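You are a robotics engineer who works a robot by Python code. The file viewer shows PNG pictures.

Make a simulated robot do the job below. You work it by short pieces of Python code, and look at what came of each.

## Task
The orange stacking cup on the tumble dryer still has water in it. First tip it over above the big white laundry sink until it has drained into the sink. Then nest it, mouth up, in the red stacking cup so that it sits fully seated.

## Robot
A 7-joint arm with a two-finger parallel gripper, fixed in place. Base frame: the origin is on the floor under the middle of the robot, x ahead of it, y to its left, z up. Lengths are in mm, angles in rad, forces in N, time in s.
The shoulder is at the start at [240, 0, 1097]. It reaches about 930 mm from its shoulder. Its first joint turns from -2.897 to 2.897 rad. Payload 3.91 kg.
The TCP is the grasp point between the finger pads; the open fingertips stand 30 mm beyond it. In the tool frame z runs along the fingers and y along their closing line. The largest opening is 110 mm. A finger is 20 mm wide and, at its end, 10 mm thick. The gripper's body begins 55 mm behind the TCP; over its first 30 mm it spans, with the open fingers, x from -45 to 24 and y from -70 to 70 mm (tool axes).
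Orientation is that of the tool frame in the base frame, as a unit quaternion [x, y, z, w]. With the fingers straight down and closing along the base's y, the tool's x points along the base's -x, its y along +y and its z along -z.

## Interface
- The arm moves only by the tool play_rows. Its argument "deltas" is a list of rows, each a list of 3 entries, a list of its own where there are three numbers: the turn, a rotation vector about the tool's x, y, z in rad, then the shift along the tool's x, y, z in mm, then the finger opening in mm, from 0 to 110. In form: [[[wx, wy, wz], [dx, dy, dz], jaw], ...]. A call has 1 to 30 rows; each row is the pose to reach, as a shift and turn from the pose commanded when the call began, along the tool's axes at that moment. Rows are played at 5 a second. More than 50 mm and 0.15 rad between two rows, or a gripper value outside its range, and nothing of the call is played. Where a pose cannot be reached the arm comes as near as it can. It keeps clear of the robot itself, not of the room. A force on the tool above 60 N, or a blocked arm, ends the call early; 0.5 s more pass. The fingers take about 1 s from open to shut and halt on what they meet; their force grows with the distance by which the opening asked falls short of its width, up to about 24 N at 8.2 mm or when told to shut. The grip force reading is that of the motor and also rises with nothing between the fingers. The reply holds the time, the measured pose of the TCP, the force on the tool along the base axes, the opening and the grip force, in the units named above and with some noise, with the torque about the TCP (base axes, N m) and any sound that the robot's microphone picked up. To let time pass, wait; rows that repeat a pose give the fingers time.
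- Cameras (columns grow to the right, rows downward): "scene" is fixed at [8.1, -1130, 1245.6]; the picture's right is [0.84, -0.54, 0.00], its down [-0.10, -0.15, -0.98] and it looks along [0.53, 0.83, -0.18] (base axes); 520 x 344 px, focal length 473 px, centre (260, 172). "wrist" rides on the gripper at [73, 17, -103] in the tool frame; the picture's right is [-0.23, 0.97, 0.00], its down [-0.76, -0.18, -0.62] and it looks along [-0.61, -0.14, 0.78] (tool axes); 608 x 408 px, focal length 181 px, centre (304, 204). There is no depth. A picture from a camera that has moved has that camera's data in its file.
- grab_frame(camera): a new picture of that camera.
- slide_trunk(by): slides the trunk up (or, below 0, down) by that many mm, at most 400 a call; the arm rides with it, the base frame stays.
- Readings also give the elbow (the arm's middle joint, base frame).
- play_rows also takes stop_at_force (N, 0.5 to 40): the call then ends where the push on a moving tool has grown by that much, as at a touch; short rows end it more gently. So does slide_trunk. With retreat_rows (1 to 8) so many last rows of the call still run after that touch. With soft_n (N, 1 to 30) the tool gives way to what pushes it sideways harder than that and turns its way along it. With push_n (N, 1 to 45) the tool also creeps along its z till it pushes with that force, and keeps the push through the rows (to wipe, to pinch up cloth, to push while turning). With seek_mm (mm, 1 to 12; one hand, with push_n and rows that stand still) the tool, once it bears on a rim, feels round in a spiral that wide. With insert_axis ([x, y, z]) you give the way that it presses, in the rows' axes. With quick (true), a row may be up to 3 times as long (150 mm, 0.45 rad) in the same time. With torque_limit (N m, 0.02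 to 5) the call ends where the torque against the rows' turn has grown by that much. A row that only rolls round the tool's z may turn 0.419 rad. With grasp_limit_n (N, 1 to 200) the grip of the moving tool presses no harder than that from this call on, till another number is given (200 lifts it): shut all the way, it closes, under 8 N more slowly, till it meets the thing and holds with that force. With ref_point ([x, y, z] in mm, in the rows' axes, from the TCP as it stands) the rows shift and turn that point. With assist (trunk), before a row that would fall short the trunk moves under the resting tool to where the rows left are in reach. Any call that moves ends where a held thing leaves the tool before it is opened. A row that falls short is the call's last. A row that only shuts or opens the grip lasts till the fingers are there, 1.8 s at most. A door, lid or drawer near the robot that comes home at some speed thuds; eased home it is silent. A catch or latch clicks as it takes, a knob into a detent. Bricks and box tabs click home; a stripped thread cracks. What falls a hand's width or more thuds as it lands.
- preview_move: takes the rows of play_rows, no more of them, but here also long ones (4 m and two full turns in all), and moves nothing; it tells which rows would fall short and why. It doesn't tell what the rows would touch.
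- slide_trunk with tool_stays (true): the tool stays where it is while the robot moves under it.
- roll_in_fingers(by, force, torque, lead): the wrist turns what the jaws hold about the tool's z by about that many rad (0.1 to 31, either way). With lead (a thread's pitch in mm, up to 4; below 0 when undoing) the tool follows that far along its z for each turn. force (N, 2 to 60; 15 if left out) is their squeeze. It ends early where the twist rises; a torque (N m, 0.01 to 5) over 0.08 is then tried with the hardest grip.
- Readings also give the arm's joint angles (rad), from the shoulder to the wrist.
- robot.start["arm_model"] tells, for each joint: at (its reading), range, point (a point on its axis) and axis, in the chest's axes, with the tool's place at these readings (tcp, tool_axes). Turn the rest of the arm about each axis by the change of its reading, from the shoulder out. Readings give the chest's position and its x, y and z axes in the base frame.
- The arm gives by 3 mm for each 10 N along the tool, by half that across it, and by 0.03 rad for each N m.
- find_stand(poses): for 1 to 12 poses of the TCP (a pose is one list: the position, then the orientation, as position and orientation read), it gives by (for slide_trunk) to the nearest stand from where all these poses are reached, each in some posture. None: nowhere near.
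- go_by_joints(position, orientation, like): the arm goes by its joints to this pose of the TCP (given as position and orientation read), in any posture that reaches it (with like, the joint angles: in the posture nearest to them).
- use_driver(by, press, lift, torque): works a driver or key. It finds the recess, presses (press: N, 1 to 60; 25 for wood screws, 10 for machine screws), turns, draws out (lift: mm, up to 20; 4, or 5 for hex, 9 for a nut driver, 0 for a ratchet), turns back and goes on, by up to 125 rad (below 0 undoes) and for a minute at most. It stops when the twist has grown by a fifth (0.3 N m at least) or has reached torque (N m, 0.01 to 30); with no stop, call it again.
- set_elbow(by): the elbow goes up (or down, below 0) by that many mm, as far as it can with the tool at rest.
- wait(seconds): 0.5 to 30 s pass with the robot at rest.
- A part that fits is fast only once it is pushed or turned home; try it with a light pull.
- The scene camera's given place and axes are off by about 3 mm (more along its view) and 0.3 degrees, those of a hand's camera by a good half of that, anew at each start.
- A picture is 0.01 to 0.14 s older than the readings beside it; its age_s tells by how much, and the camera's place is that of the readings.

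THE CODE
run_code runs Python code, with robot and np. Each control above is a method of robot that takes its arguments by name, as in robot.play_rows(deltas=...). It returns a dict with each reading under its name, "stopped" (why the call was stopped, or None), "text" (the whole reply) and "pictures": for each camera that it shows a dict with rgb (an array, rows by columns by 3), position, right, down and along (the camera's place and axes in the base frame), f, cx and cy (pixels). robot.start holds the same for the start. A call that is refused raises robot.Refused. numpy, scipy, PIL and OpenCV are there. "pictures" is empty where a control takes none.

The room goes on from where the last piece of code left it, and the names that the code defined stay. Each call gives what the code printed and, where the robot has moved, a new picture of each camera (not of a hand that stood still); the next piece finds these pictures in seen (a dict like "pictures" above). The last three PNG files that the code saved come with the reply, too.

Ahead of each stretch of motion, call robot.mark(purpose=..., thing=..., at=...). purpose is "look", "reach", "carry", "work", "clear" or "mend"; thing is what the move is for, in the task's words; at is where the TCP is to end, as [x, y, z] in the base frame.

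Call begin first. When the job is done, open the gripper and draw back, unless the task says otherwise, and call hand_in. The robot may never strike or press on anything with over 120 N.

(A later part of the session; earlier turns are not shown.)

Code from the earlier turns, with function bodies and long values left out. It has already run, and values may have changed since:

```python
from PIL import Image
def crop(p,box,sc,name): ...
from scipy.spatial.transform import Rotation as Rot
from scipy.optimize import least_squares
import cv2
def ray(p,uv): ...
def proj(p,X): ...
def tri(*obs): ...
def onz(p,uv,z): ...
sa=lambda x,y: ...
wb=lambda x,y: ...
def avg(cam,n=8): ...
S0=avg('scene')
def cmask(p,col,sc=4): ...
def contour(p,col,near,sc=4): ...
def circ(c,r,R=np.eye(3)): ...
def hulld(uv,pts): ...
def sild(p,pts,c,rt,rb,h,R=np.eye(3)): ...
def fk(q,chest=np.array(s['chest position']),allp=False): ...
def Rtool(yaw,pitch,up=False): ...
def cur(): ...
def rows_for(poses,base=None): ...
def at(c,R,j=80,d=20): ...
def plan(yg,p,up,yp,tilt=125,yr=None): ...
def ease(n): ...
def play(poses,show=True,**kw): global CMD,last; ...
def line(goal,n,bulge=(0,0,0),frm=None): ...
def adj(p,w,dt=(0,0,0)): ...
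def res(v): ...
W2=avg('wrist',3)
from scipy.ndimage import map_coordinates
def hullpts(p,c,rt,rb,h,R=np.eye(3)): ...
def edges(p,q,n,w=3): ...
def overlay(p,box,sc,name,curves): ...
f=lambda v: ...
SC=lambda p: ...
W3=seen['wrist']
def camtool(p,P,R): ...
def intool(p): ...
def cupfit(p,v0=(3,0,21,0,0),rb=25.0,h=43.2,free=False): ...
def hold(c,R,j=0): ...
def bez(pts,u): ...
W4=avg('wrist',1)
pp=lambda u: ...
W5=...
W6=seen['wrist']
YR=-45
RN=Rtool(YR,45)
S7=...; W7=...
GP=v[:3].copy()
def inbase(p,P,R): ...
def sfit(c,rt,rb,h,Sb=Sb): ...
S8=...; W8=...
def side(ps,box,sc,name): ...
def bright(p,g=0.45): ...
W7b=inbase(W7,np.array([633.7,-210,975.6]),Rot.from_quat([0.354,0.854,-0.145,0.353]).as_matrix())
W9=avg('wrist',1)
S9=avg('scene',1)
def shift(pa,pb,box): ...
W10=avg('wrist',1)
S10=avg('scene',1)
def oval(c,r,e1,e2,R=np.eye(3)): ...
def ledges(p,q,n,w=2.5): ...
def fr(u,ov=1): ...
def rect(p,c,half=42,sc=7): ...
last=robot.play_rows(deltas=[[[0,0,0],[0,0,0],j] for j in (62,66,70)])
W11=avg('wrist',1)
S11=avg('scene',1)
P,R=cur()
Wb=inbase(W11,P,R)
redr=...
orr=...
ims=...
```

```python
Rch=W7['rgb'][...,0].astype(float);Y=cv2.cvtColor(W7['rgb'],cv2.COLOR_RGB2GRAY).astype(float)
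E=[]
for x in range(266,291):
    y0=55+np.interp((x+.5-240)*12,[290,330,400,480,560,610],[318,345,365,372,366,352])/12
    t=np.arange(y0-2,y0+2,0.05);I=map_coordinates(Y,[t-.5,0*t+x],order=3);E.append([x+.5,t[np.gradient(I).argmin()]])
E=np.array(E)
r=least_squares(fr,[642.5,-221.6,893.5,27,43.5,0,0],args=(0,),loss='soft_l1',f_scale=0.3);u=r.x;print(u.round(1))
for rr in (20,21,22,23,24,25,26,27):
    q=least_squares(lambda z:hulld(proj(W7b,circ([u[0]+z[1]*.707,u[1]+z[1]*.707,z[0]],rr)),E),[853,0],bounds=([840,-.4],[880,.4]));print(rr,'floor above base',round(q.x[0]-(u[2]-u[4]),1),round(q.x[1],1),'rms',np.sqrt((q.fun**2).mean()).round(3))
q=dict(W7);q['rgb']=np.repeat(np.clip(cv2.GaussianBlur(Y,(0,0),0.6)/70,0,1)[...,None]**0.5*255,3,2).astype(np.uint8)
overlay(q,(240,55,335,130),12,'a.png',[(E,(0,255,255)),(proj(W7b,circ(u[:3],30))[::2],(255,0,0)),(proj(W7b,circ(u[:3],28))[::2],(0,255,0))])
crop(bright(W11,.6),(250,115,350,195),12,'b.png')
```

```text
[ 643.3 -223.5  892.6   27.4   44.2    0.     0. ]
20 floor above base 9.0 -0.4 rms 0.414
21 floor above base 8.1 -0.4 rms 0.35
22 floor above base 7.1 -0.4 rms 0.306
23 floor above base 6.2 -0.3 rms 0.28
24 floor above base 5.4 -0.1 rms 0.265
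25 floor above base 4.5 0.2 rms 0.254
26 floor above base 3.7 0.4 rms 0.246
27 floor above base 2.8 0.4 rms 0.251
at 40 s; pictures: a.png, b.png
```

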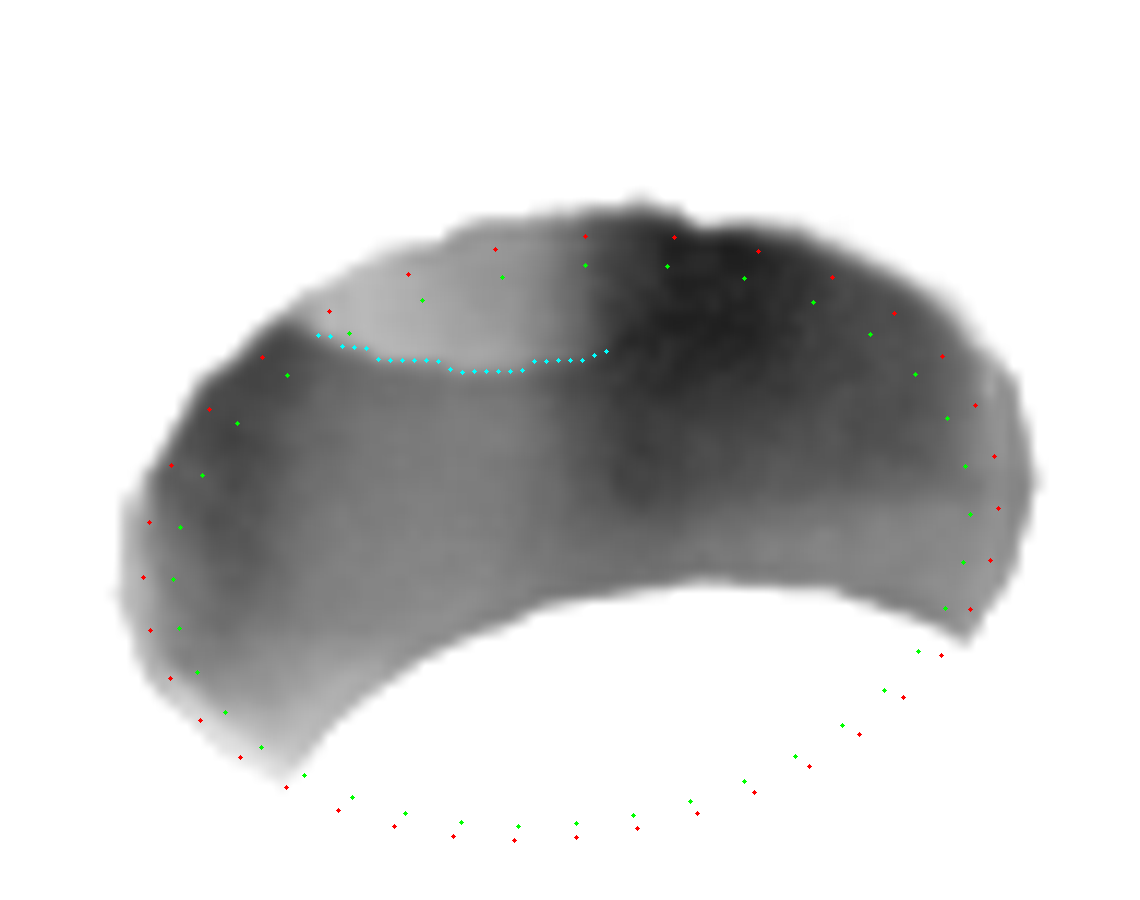

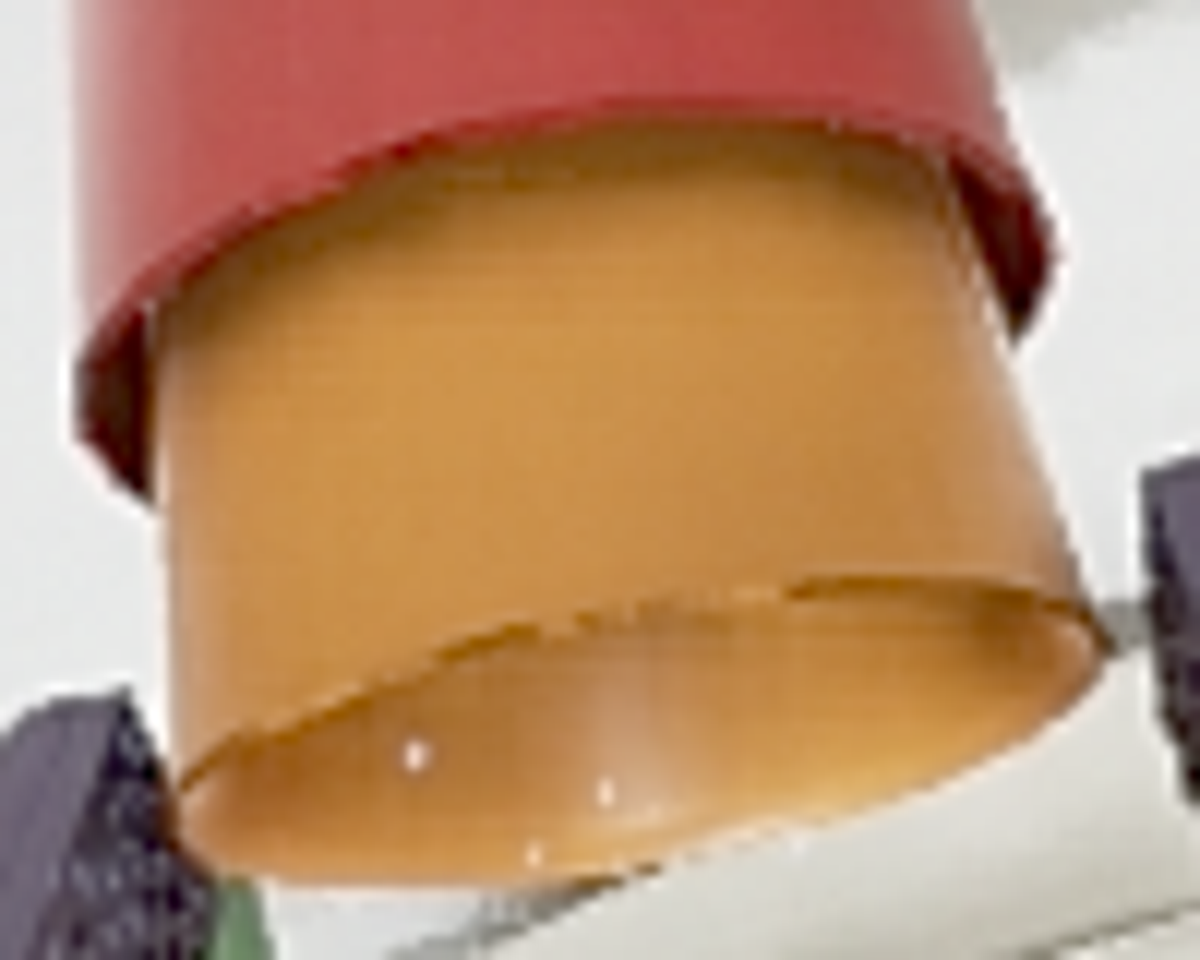

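```python
def ring(p,c,r,az0,half=68):
    a=np.radians(np.arange(az0-half,az0+half,1.0));X=np.array(c)+np.stack([r*np.cos(a),r*np.sin(a),0*a],1)
    q=proj(p,X);d=np.gradient(q,axis=0);n=np.stack([d[:,1],-d[:,0]],1);n/=np.linalg.norm(n,axis=1)[:,None]
    E=edges(p,q,n,w=2.5);Q=[]
    for e in E:
        o,dd=ray(p,e);Q.append((o+dd*(c[2]-o[2])/dd[2]-c)[:2])
    Q=np.array(Q);an=np.arctan2(Q[:,1],Q[:,0]);an=(an-np.radians(az0)+np.pi)%(2*np.pi)-np.pi;rr=np.linalg.norm(Q,axis=1)
    rr=rr-np.polyval(np.polyfit(an,rr,4),an);return an+np.radians(az0),np.clip(rr,-.7,.7)
def spec(an,rr):
    Z={N:2*np.mean(rr*np.exp(1j*N*an)) for N in range(8,33)};N=max(Z,key=lambda k:abs(Z[k]))
    return 'best N %d amp %.2f |'%(N,abs(Z[N]))+' '.join(' N%d: %.2f corner az %.1f'%(k,abs(Z[k]),np.degrees(np.angle(Z[k]))/k%(360/k)) for k in (12,14,16,20))
print('red W7',spec(*ring(W7b,np.array([643.3,-223.5,848.4]),27.4,128)))
for nm,p in (('W8',W8),('W9',W9),('W10',W10),('W11',W11)):
    q=inbase(p,P,R);E=edges(q,*hullpts(q,[644.7,-222,892.3],32.7,27.4,44.2));E=E[E[:,1]<150]
    c=least_squares(lambda u:sild(q,E,u,32.7,27.4,44.2),[644.7,-222,892.3],loss='cauchy',f_scale=.3).x
    print('red',nm,c.round(1),spec(*ring(q,c-[0,0,44.2],27.4,128)))
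for nm,p in (('W3',W3),('W4',W4),('W5',W5),('W6',W6),('W7',W7)):
    q=inbase(p,np.zeros(3),RN);print('orange (as held at the red cup)',nm,spec(*ring(q,RN@GP-[0,0,43.2],25,128)))
```

```text
red W7 best N 19 amp 0.12 | N12: 0.05 corner az 15.8  N14: 0.03 corner az 19.6  N16: 0.05 corner az 9.1  N20: 0.09 corner az 6.5
red W8 [ 645.2 -222.5  892.7] best N 20 amp 0.08 | N12: 0.05 corner az 13.2  N14: 0.04 corner az 22.9  N16: 0.06 corner az 12.9  N20: 0.08 corner az 9.0
red W9 [ 645.3 -222.6  892.6] best N 20 amp 0.11 | N12: 0.03 corner az 16.4  N14: 0.01 corner az 19.7  N16: 0.05 corner az 13.4  N20: 0.11 corner az 9.3
red W10 [ 644.8 -222.5  893.4] best N 20 amp 0.16 | N12: 0.02 corner az 14.9  N14: 0.03 corner az 17.9  N16: 0.04 corner az 12.8  N20: 0.16 corner az 9.4
red W11 [ 644.9 -222.4  893. ] best N 20 amp 0.12 | N12: 0.05 corner az 17.4  N14: 0.02 corner az 3.8  N16: 0.07 corner az 14.9  N20: 0.12 corner az 10.9
orange (as held at the red cup) W3 best N 19 amp 0.14 | N12: 0.05 corner az 20.1  N14: 0.01 corner az 19.3  N16: 0.05 corner az 16.1  N20: 0.11 corner az 7.8
orange (as held at the red cup) W4 best N 19 amp 0.10 | N12: 0.04 corner az 18.1  N14: 0.03 corner az 20.7  N16: 0.07 corner az 12.8  N20: 0.09 corner az 9.2
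orange (as held at the red cup) W5 best N 20 amp 0.19 | N12: 0.05 corner az 24.4  N14: 0.05 corner az 13.4  N16: 0.01 corner az 8.7  N20: 0.19 corner az 9.4
orange (as held at the red cup) W6 best N 20 amp 0.20 | N12: 0.06 corner az 29.5  N14: 0.06 corner az 0.3  N16: 0.16 corner az 14.3  N20: 0.20 corner az 9.0
orange (as held at the red cup) W7 best N 20 amp 0.13 | N12: 0.02 corner az 18.8  N14: 0.03 corner az 4.2  N16: 0.06 corner az 8.7  N20: 0.13 corner az 8.5
at 40 s; pictures: none, as the robot has not moved
```

```python
CMD=[cur()[0],RN,70]
g0=CMD[0].copy()
robot.mark(purpose='work',thing='orange stacking cup',at=(g0+[0,0,7]).tolist())
play([(g0,RN,0)]+[(g0+[0,0,z],RN,0) for z in (1,3,5,7)],grasp_limit_n=15)
W12=avg('wrist',1);S12=avg('scene',1)
crop(W12,(215,55,395,225),6,'a.png');crop(S12,(245,195,315,260),14,'b.png')
```

```text
time: 41.8
position: [635.0, -211.9, 936.6]
orientation: [0.354, 0.852, -0.148, 0.356]
wrist_force: [0.9, -0.4, 1.4]
wrist_torque: [0.01, -0.02, -0.01]
finger_gap: 58.3
grasp_force: 14.2
joint angles: [-0.859, 1.677, 1.658, 2.443, -0.894, -0.937, -1.061]
elbow: [502.9, 247.4, 1126.2]
joints allow a turn about the tool's z of: [4.538, -2.967]
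trunk travel left (down, up): [-609.0, 73.0]
chest position: [140.9, 0.3, 1093.9]
chest axes: [[1.0, 0.0, 0.0], [0.0, 1.0, 0.0], [0.0, 0.0, 1.0]] 
err [ 0.   0.1 -5.3] [-0.0045 -0.0043 -0.0022]
at 42 s; pictures: scene, wrist, a.png, b.png
```

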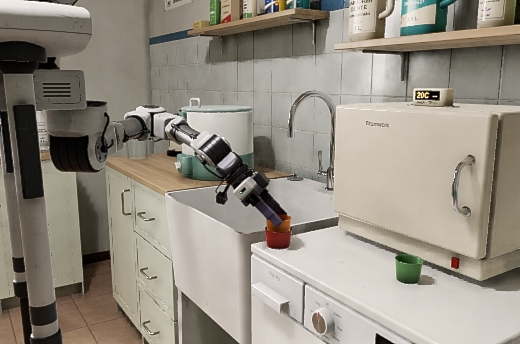

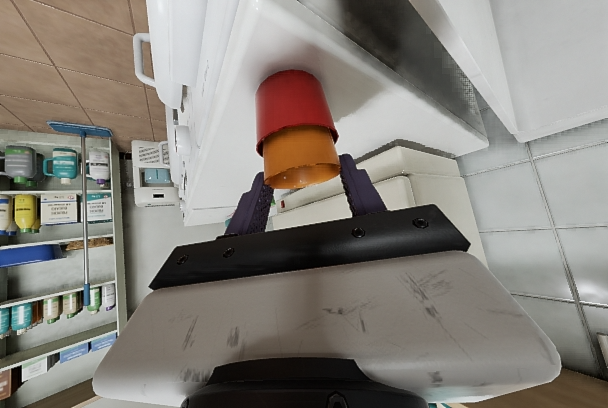

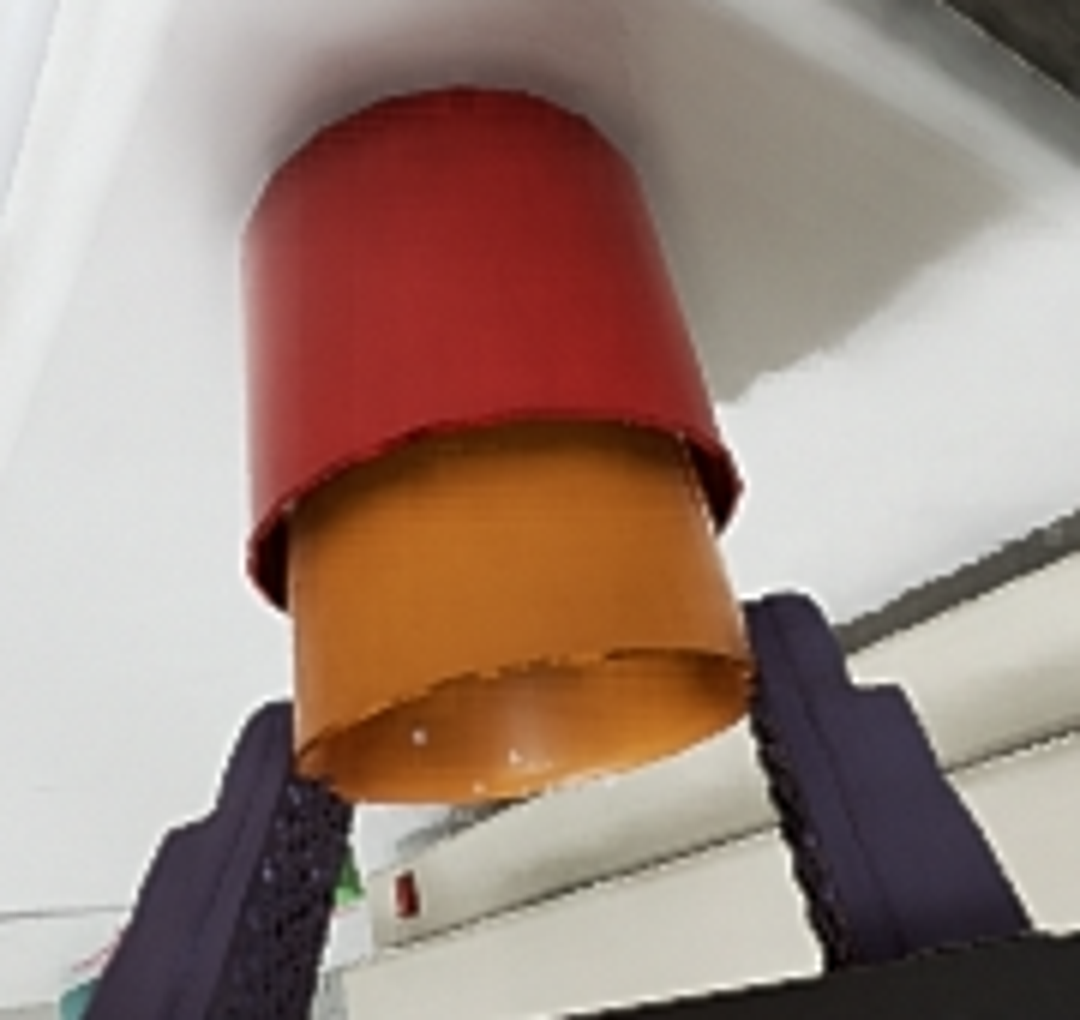

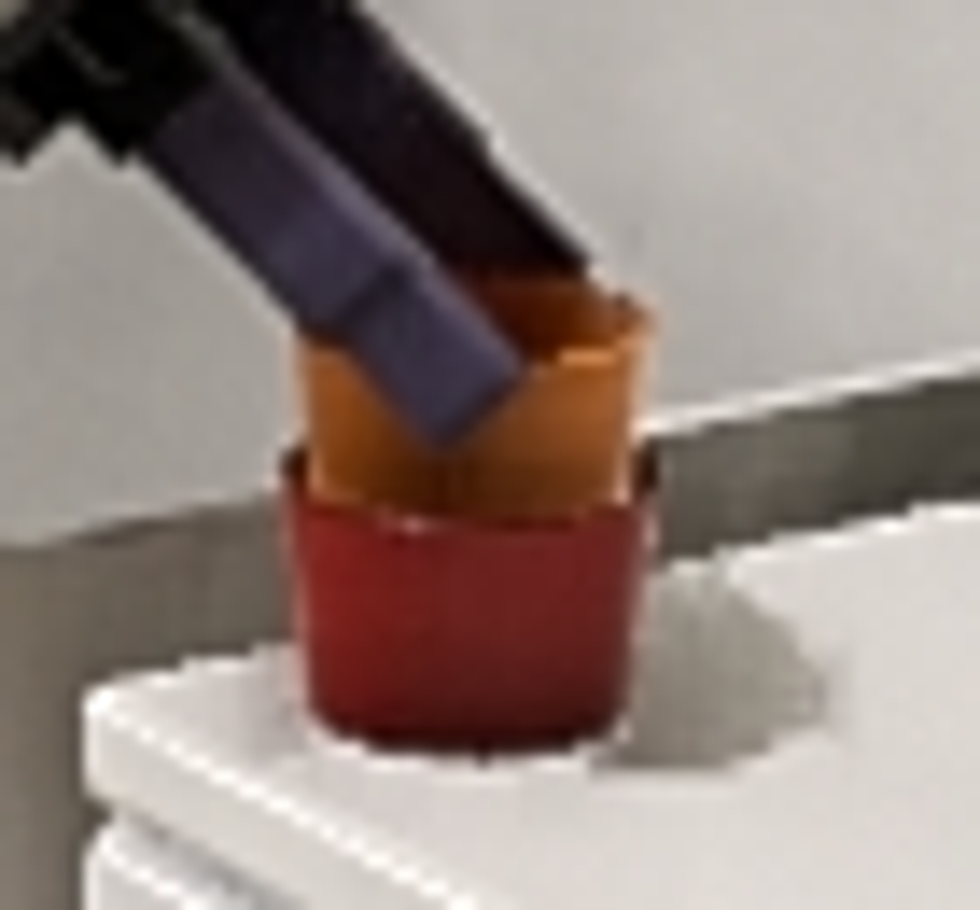

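```python
CMD=[np.array([635.3,-212.3,935.5]),RN,0];g0=CMD[0].copy()
robot.mark(purpose='work',thing='orange stacking cup',at=(g0+[0,0,6]).tolist())
play([(g0+[0,0,z],RN,0) for z in (2,4,6)])
W12=avg('wrist',1);S12=avg('scene',1)
print(shift(W11,W12,(252,65,340,120)),shift(S0,S12,(263,239,286,252)))
crop(W12,(215,55,395,225),6,'a.png');crop(S12,(245,195,315,260),14,'b.png')
```

```text
time: 42.6
position: [635.4, -213.2, 941.6]
orientation: [0.355, 0.853, -0.148, 0.354]
wrist_force: [-0.7, 0.3, 0.1]
wrist_torque: [0.01, -0.02, 0.0]
finger_gap: 58.3
grasp_force: 13.9
joint angles: [-0.857, 1.688, 1.639, 2.443, -0.92, -0.942, -1.059]
elbow: [503.2, 247.0, 1135.0]
joints allow a turn about the tool's z of: [4.538, -2.967]
trunk travel left (down, up): [-609.0, 73.0]
chest position: [140.9, 0.3, 1094.1]
chest axes: [[1.0, 0.0, 0.0], [0.0, 1.0, 0.0], [0.0, 0.0, 1.0]] 
err [ 0.1 -0.9  0.1] [-0.0021 -0.0005 -0.0038]
(array([ 0.76, -2.26]), 0.971) (array([ 1.01, -0.75]), 0.957)
at 43 s; pictures: scene, wrist, a.png, b.png
```

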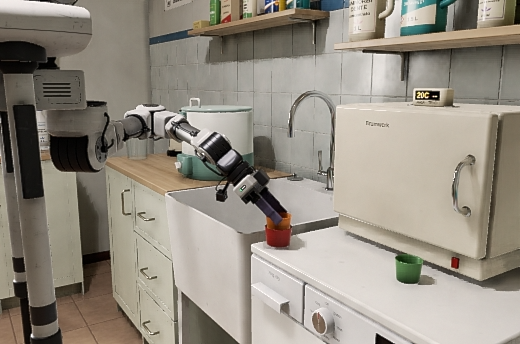

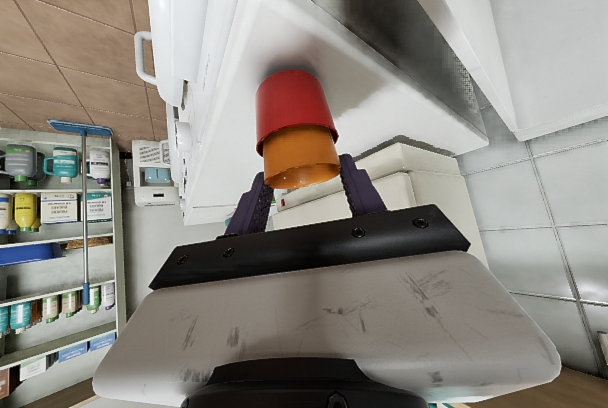

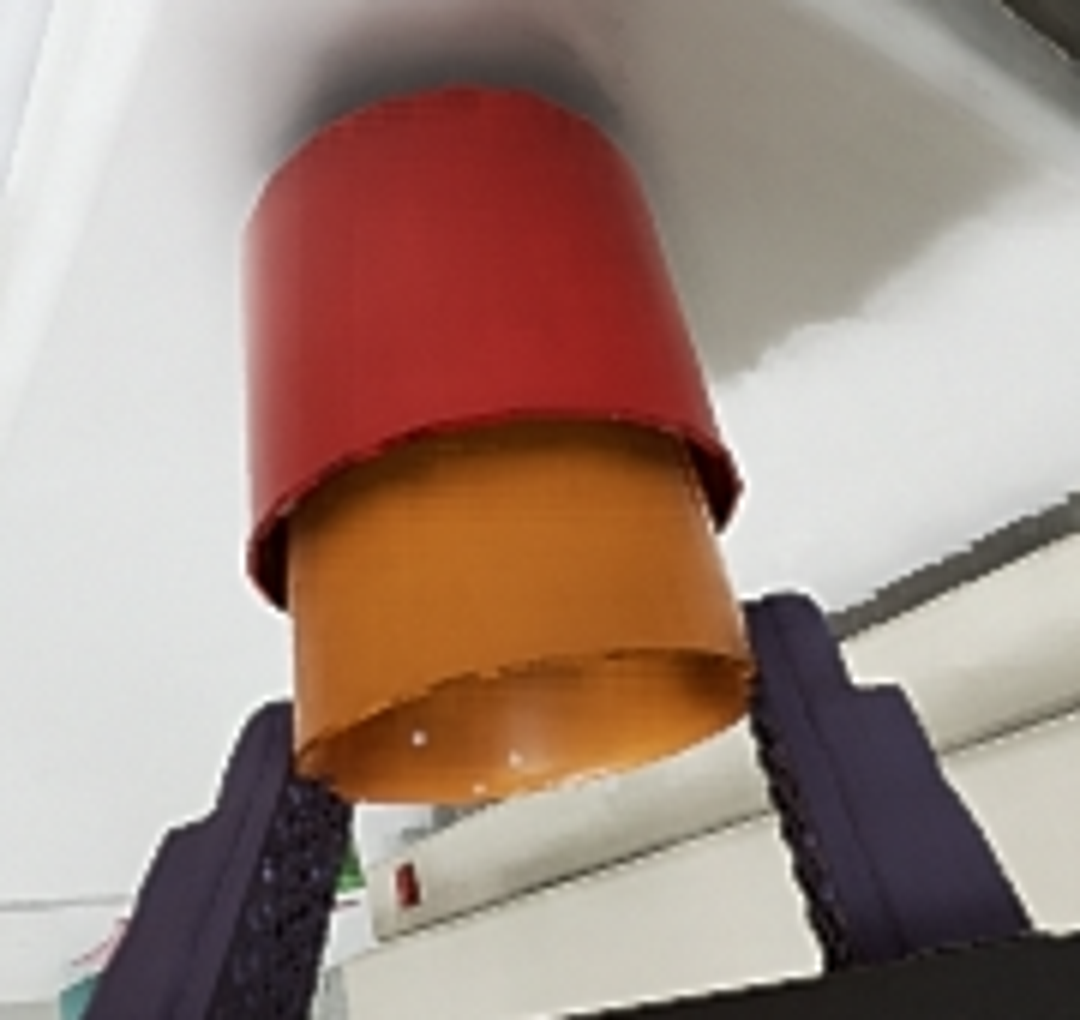

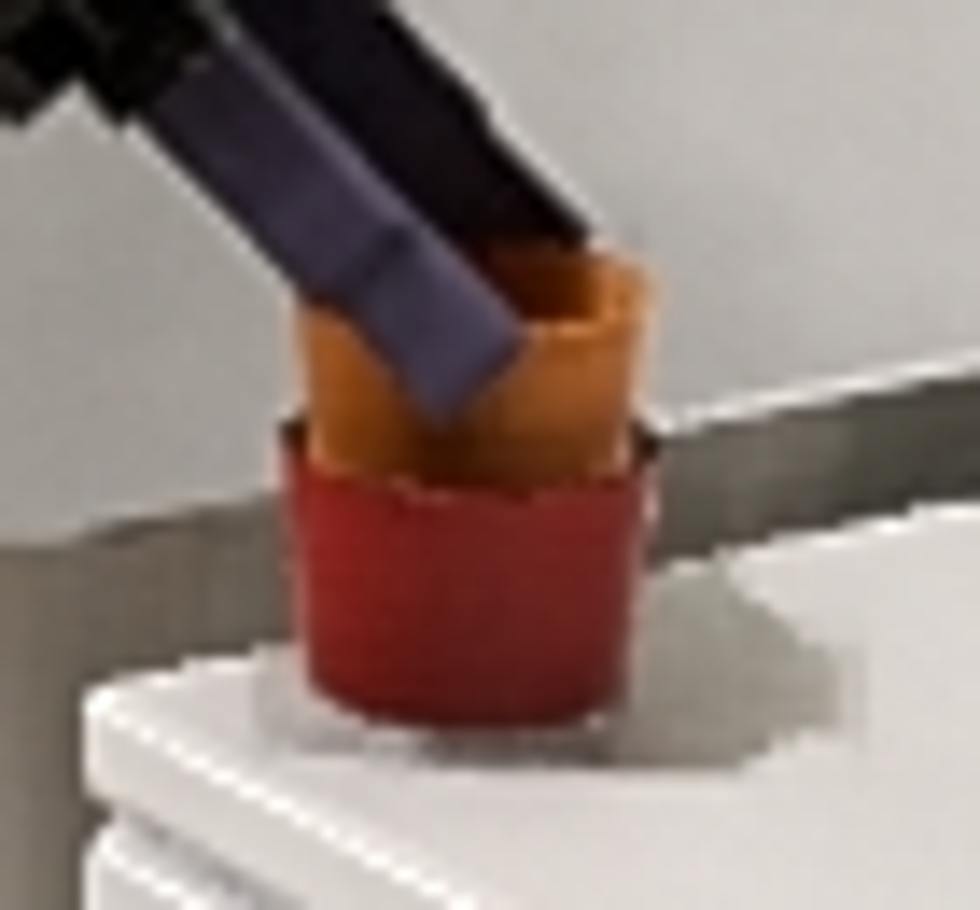

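```python
GP=np.array([1.8,0,20.3])
cc=np.array([*(CMD[0]+RN@GP)[:2],(g0+RN@GP)[2]-0.5])
robot.mark(purpose='work',thing='orange stacking cup',at=hold(cc,RN)[0].tolist())
play([hold(cc+[0,0,z],RN) for z in (4.5,2,0)],show=False,grasp_limit_n=200)
ps=[hold(cc,RN)]*5+[hold(cc,Rtool(YR-14*u,45)) for u in ease(8)]
play(ps,push_n=20,insert_axis=(RN.T@[0,0,-1.]).tolist())
W13=avg('wrist',1);S13=avg('scene',1)
def redphase(p):
    P_=np.array([635.0,-212.0,934.9]);q=inbase(p,P_,Rot.from_quat([0.356,0.851,-0.145,0.358]).as_matrix());c=np.array([644.7,-222,893.])
    for _ in range(2):
        E=edges(q,*hullpts(q,c,32.7,27.4,44.2));E=E[E[:,1]<150]
        c=least_squares(lambda u:sild(q,E,u,32.7,27.4,44.2),c,loss='cauchy',f_scale=.3).x
    print('red relative to hand',c.round(1),spec(*ring(q,c-[0,0,44.2],27.4,128)))
redphase(W13)
crop(W13,(215,55,395,225),6,'a.png');crop(S13,(245,195,315,260),14,'b.png')
```

```text
time: 46.3
position: [636.8, -212.0, 933.6]
orientation: [0.453, 0.801, -0.19, 0.342]
wrist_force: [-0.3, -0.5, 19.1]
wrist_torque: [-0.29, -0.15, 0.09]
finger_gap: 57.7
grasp_force: 22.8
joint angles: [-0.916, 1.731, 1.696, 2.381, -1.093, -0.675, -0.703]
elbow: [486.3, 260.3, 1149.6]
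joints allow a turn about the tool's z of: [4.189, -3.142]
trunk travel left (down, up): [-609.0, 73.0]
chest position: [139.5, 1.5, 1094.4]
chest axes: [[1.0, 0.0, 0.0014], [0.0, 1.0, -0.0004], [-0.0014, 0.0004, 1.0]] 
err [-1.  -1.7 -1.4] [-0.0131 -0.0143  0.0026]
red relative to hand [ 644.5 -221.5  893.7] best N 19 amp 0.15 | N12: 0.03 corner az 21.0  N14: 0.02 corner az 12.7  N16: 0.04 corner az 13.0  N20: 0.15 corner az 10.2
at 46 s; pictures: scene, wrist, a.png, b.png
```

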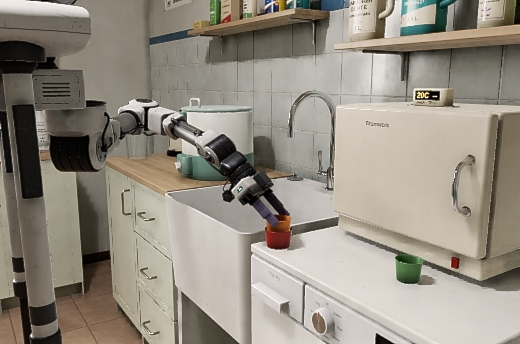

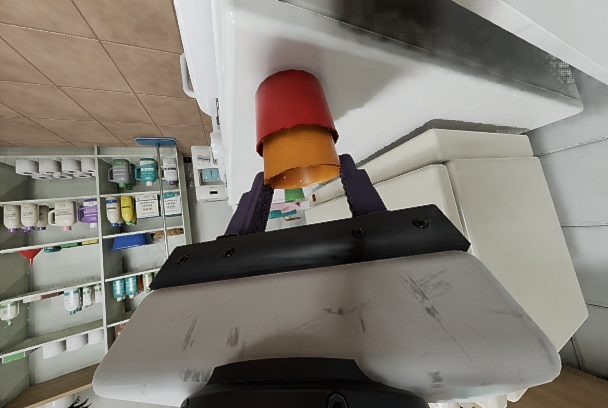

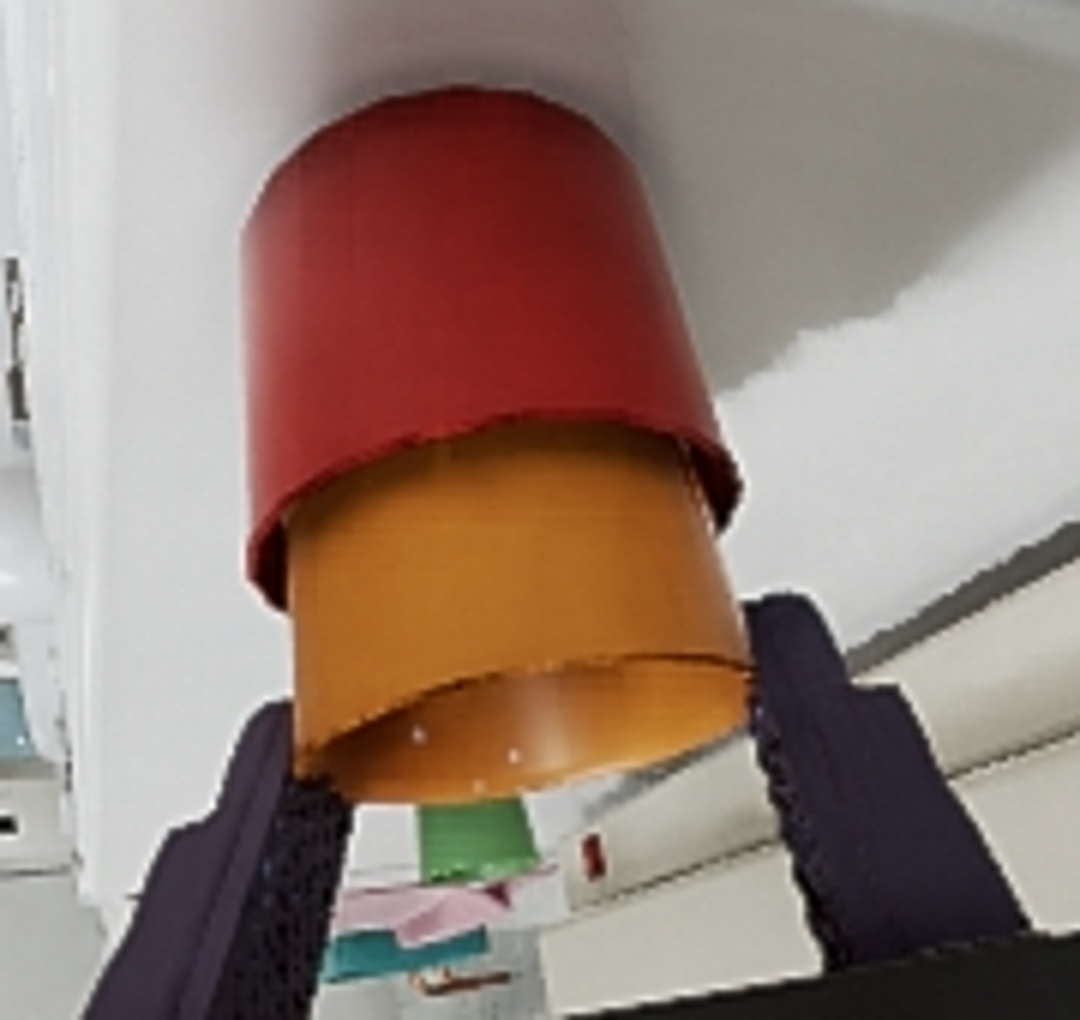

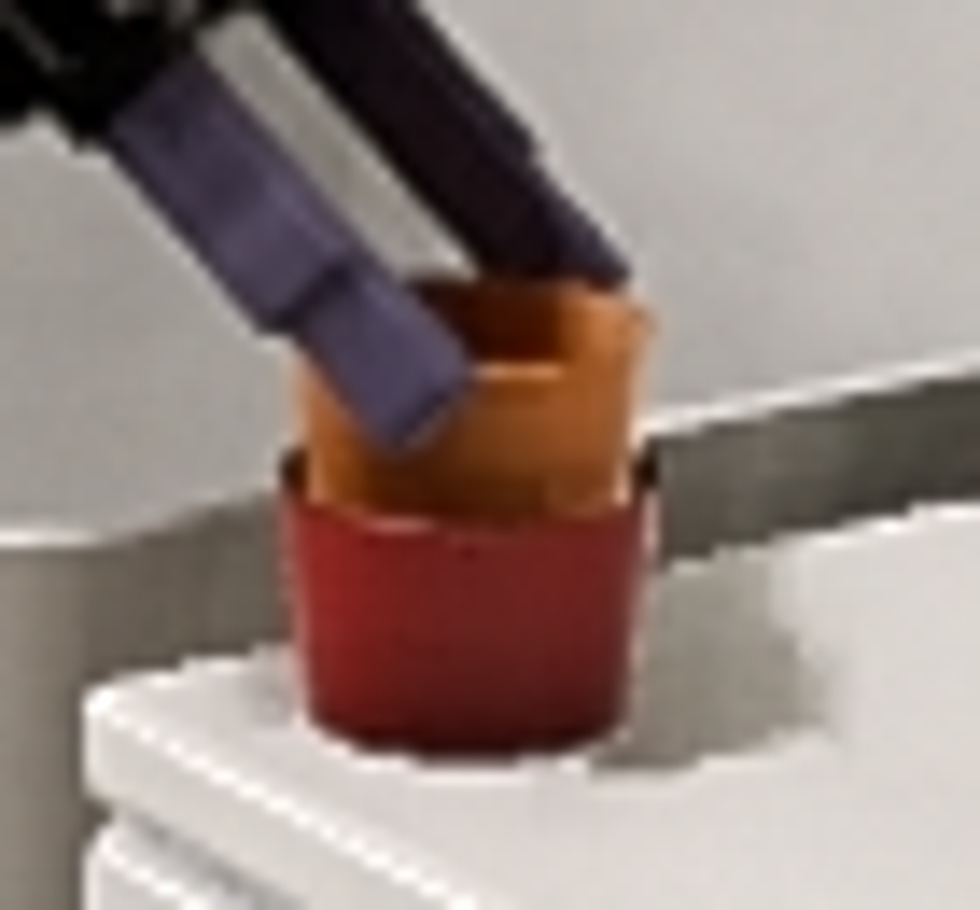

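```python
b0,Rb,_=CMD
ps=[(b0+[0,0,z],Rb,j) for z,j in ((3,63),(6,70),(8,78),(9,86))]
goal=(np.array([615,-190,1085.]),Rtool(-50,75),110)
ps+=line(goal,13,bulge=(-3,3,12),frm=ps[-1])
pv=robot.preview_move(deltas=rows_for(ps,CMD[:2]))['text'];print(pv)
if 'every row' in pv:
    robot.mark(purpose='clear',thing='orange stacking cup',at=(goal[0]-[0,0,10]).tolist())
    play(ps)
    W14=avg('wrist',1);S14=avg('scene',1)
    u,v_=proj(W14,np.array([644,-222,905.]))[0].astype(int)
    crop(bright(W14,.75),(u-50,v_-50,u+50,v_+50),10,'a.png');crop(S14,(245,195,315,260),14,'b.png')
    print('green',shift(S0,S14,(388,248,430,290)),'red',shift(S0,S14,(263,241,286,252)))
```

```text
every row is in reach
time: 50.3
position: [613.9, -191.1, 1076.8]
orientation: [0.42, 0.898, -0.057, 0.12]
wrist_force: [-1.3, -0.6, -0.7]
wrist_torque: [0.01, 0.04, 0.03]
finger_gap: 108.9
grasp_force: 0.1
joint angles: [-0.723, 1.861, 1.208, 2.121, -1.861, -1.492, -0.606]
elbow: [517.2, 201.4, 1209.2]
joints allow a turn about the tool's z of: [3.665, -2.443]
trunk travel left (down, up): [-609.0, 73.0]
chest position: [140.5, 0.8, 1093.8]
chest axes: [[1.0, 0.0, 0.0001], [0.0, 1.0, 0.0], [-0.0001, 0.0, 1.0]] 
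err [-1.1 -1.1 -8.2] [-0.0046 -0.0018 -0.0025]
green (array([0.03, 0.08]), 0.98) red (array([0.45, 0.1 ]), 0.998)
at 50 s; pictures: scene, wrist, a.png, b.png
```

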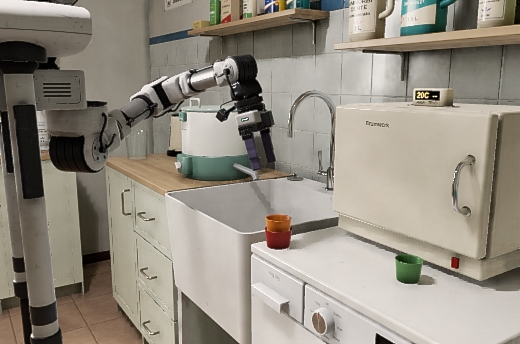

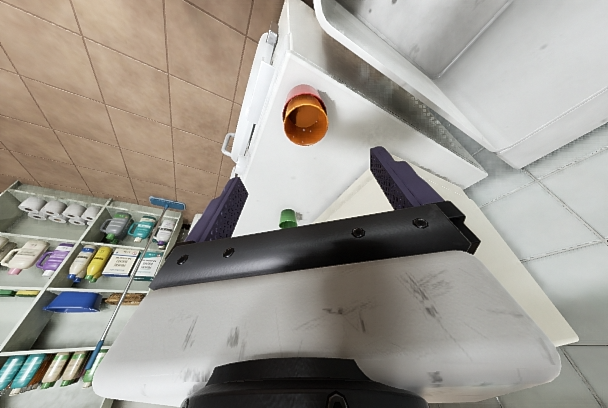

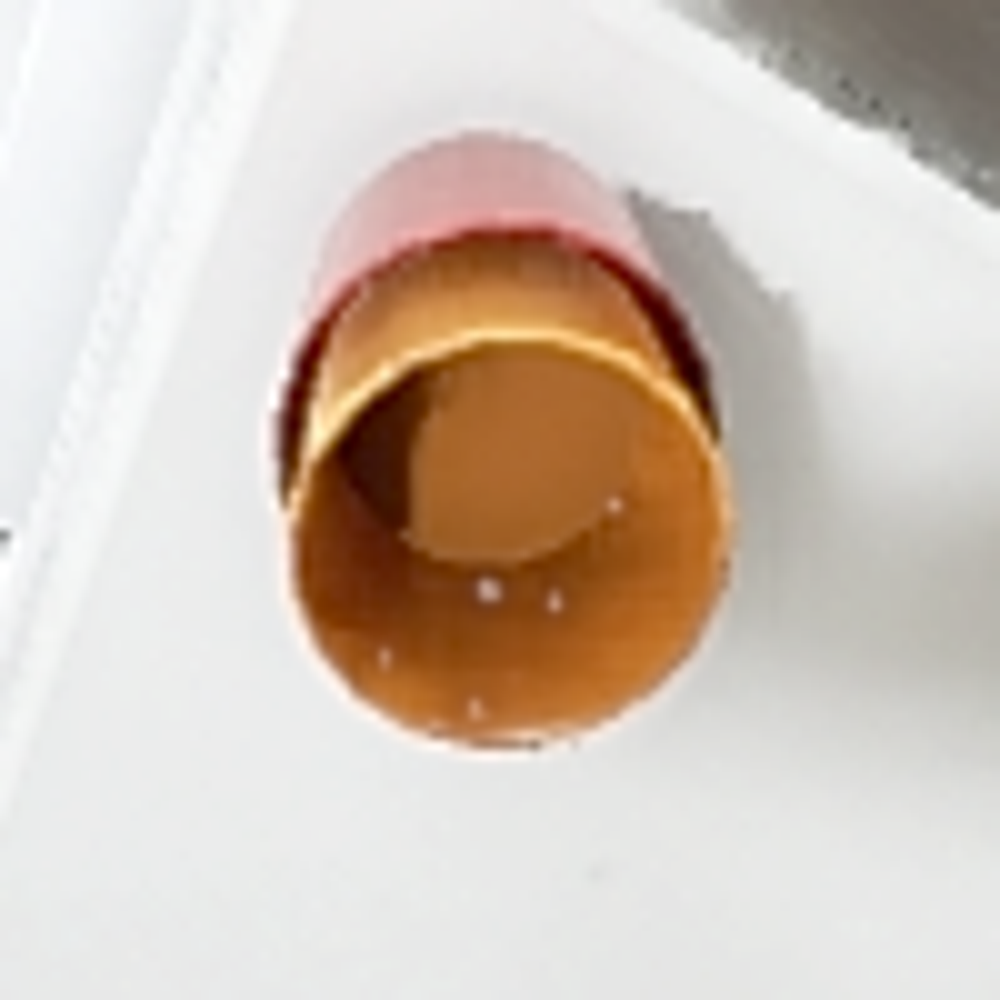

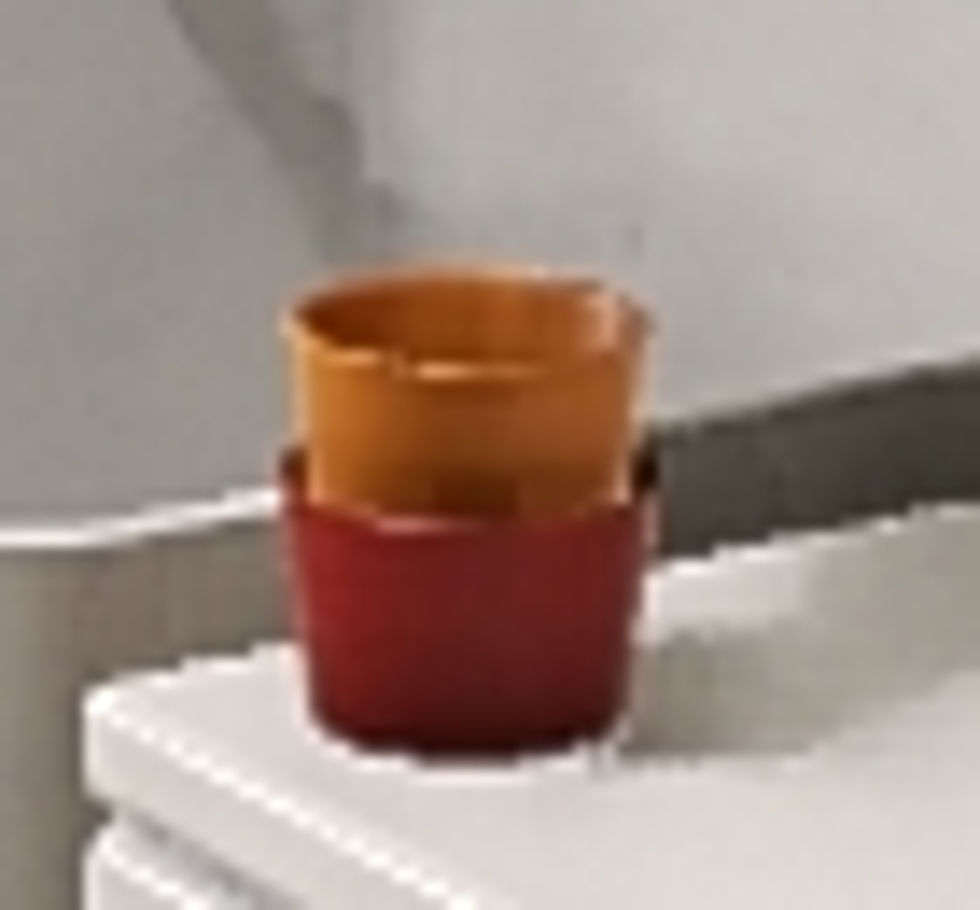

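Request:
hand_in()

```text
Handed in.
```

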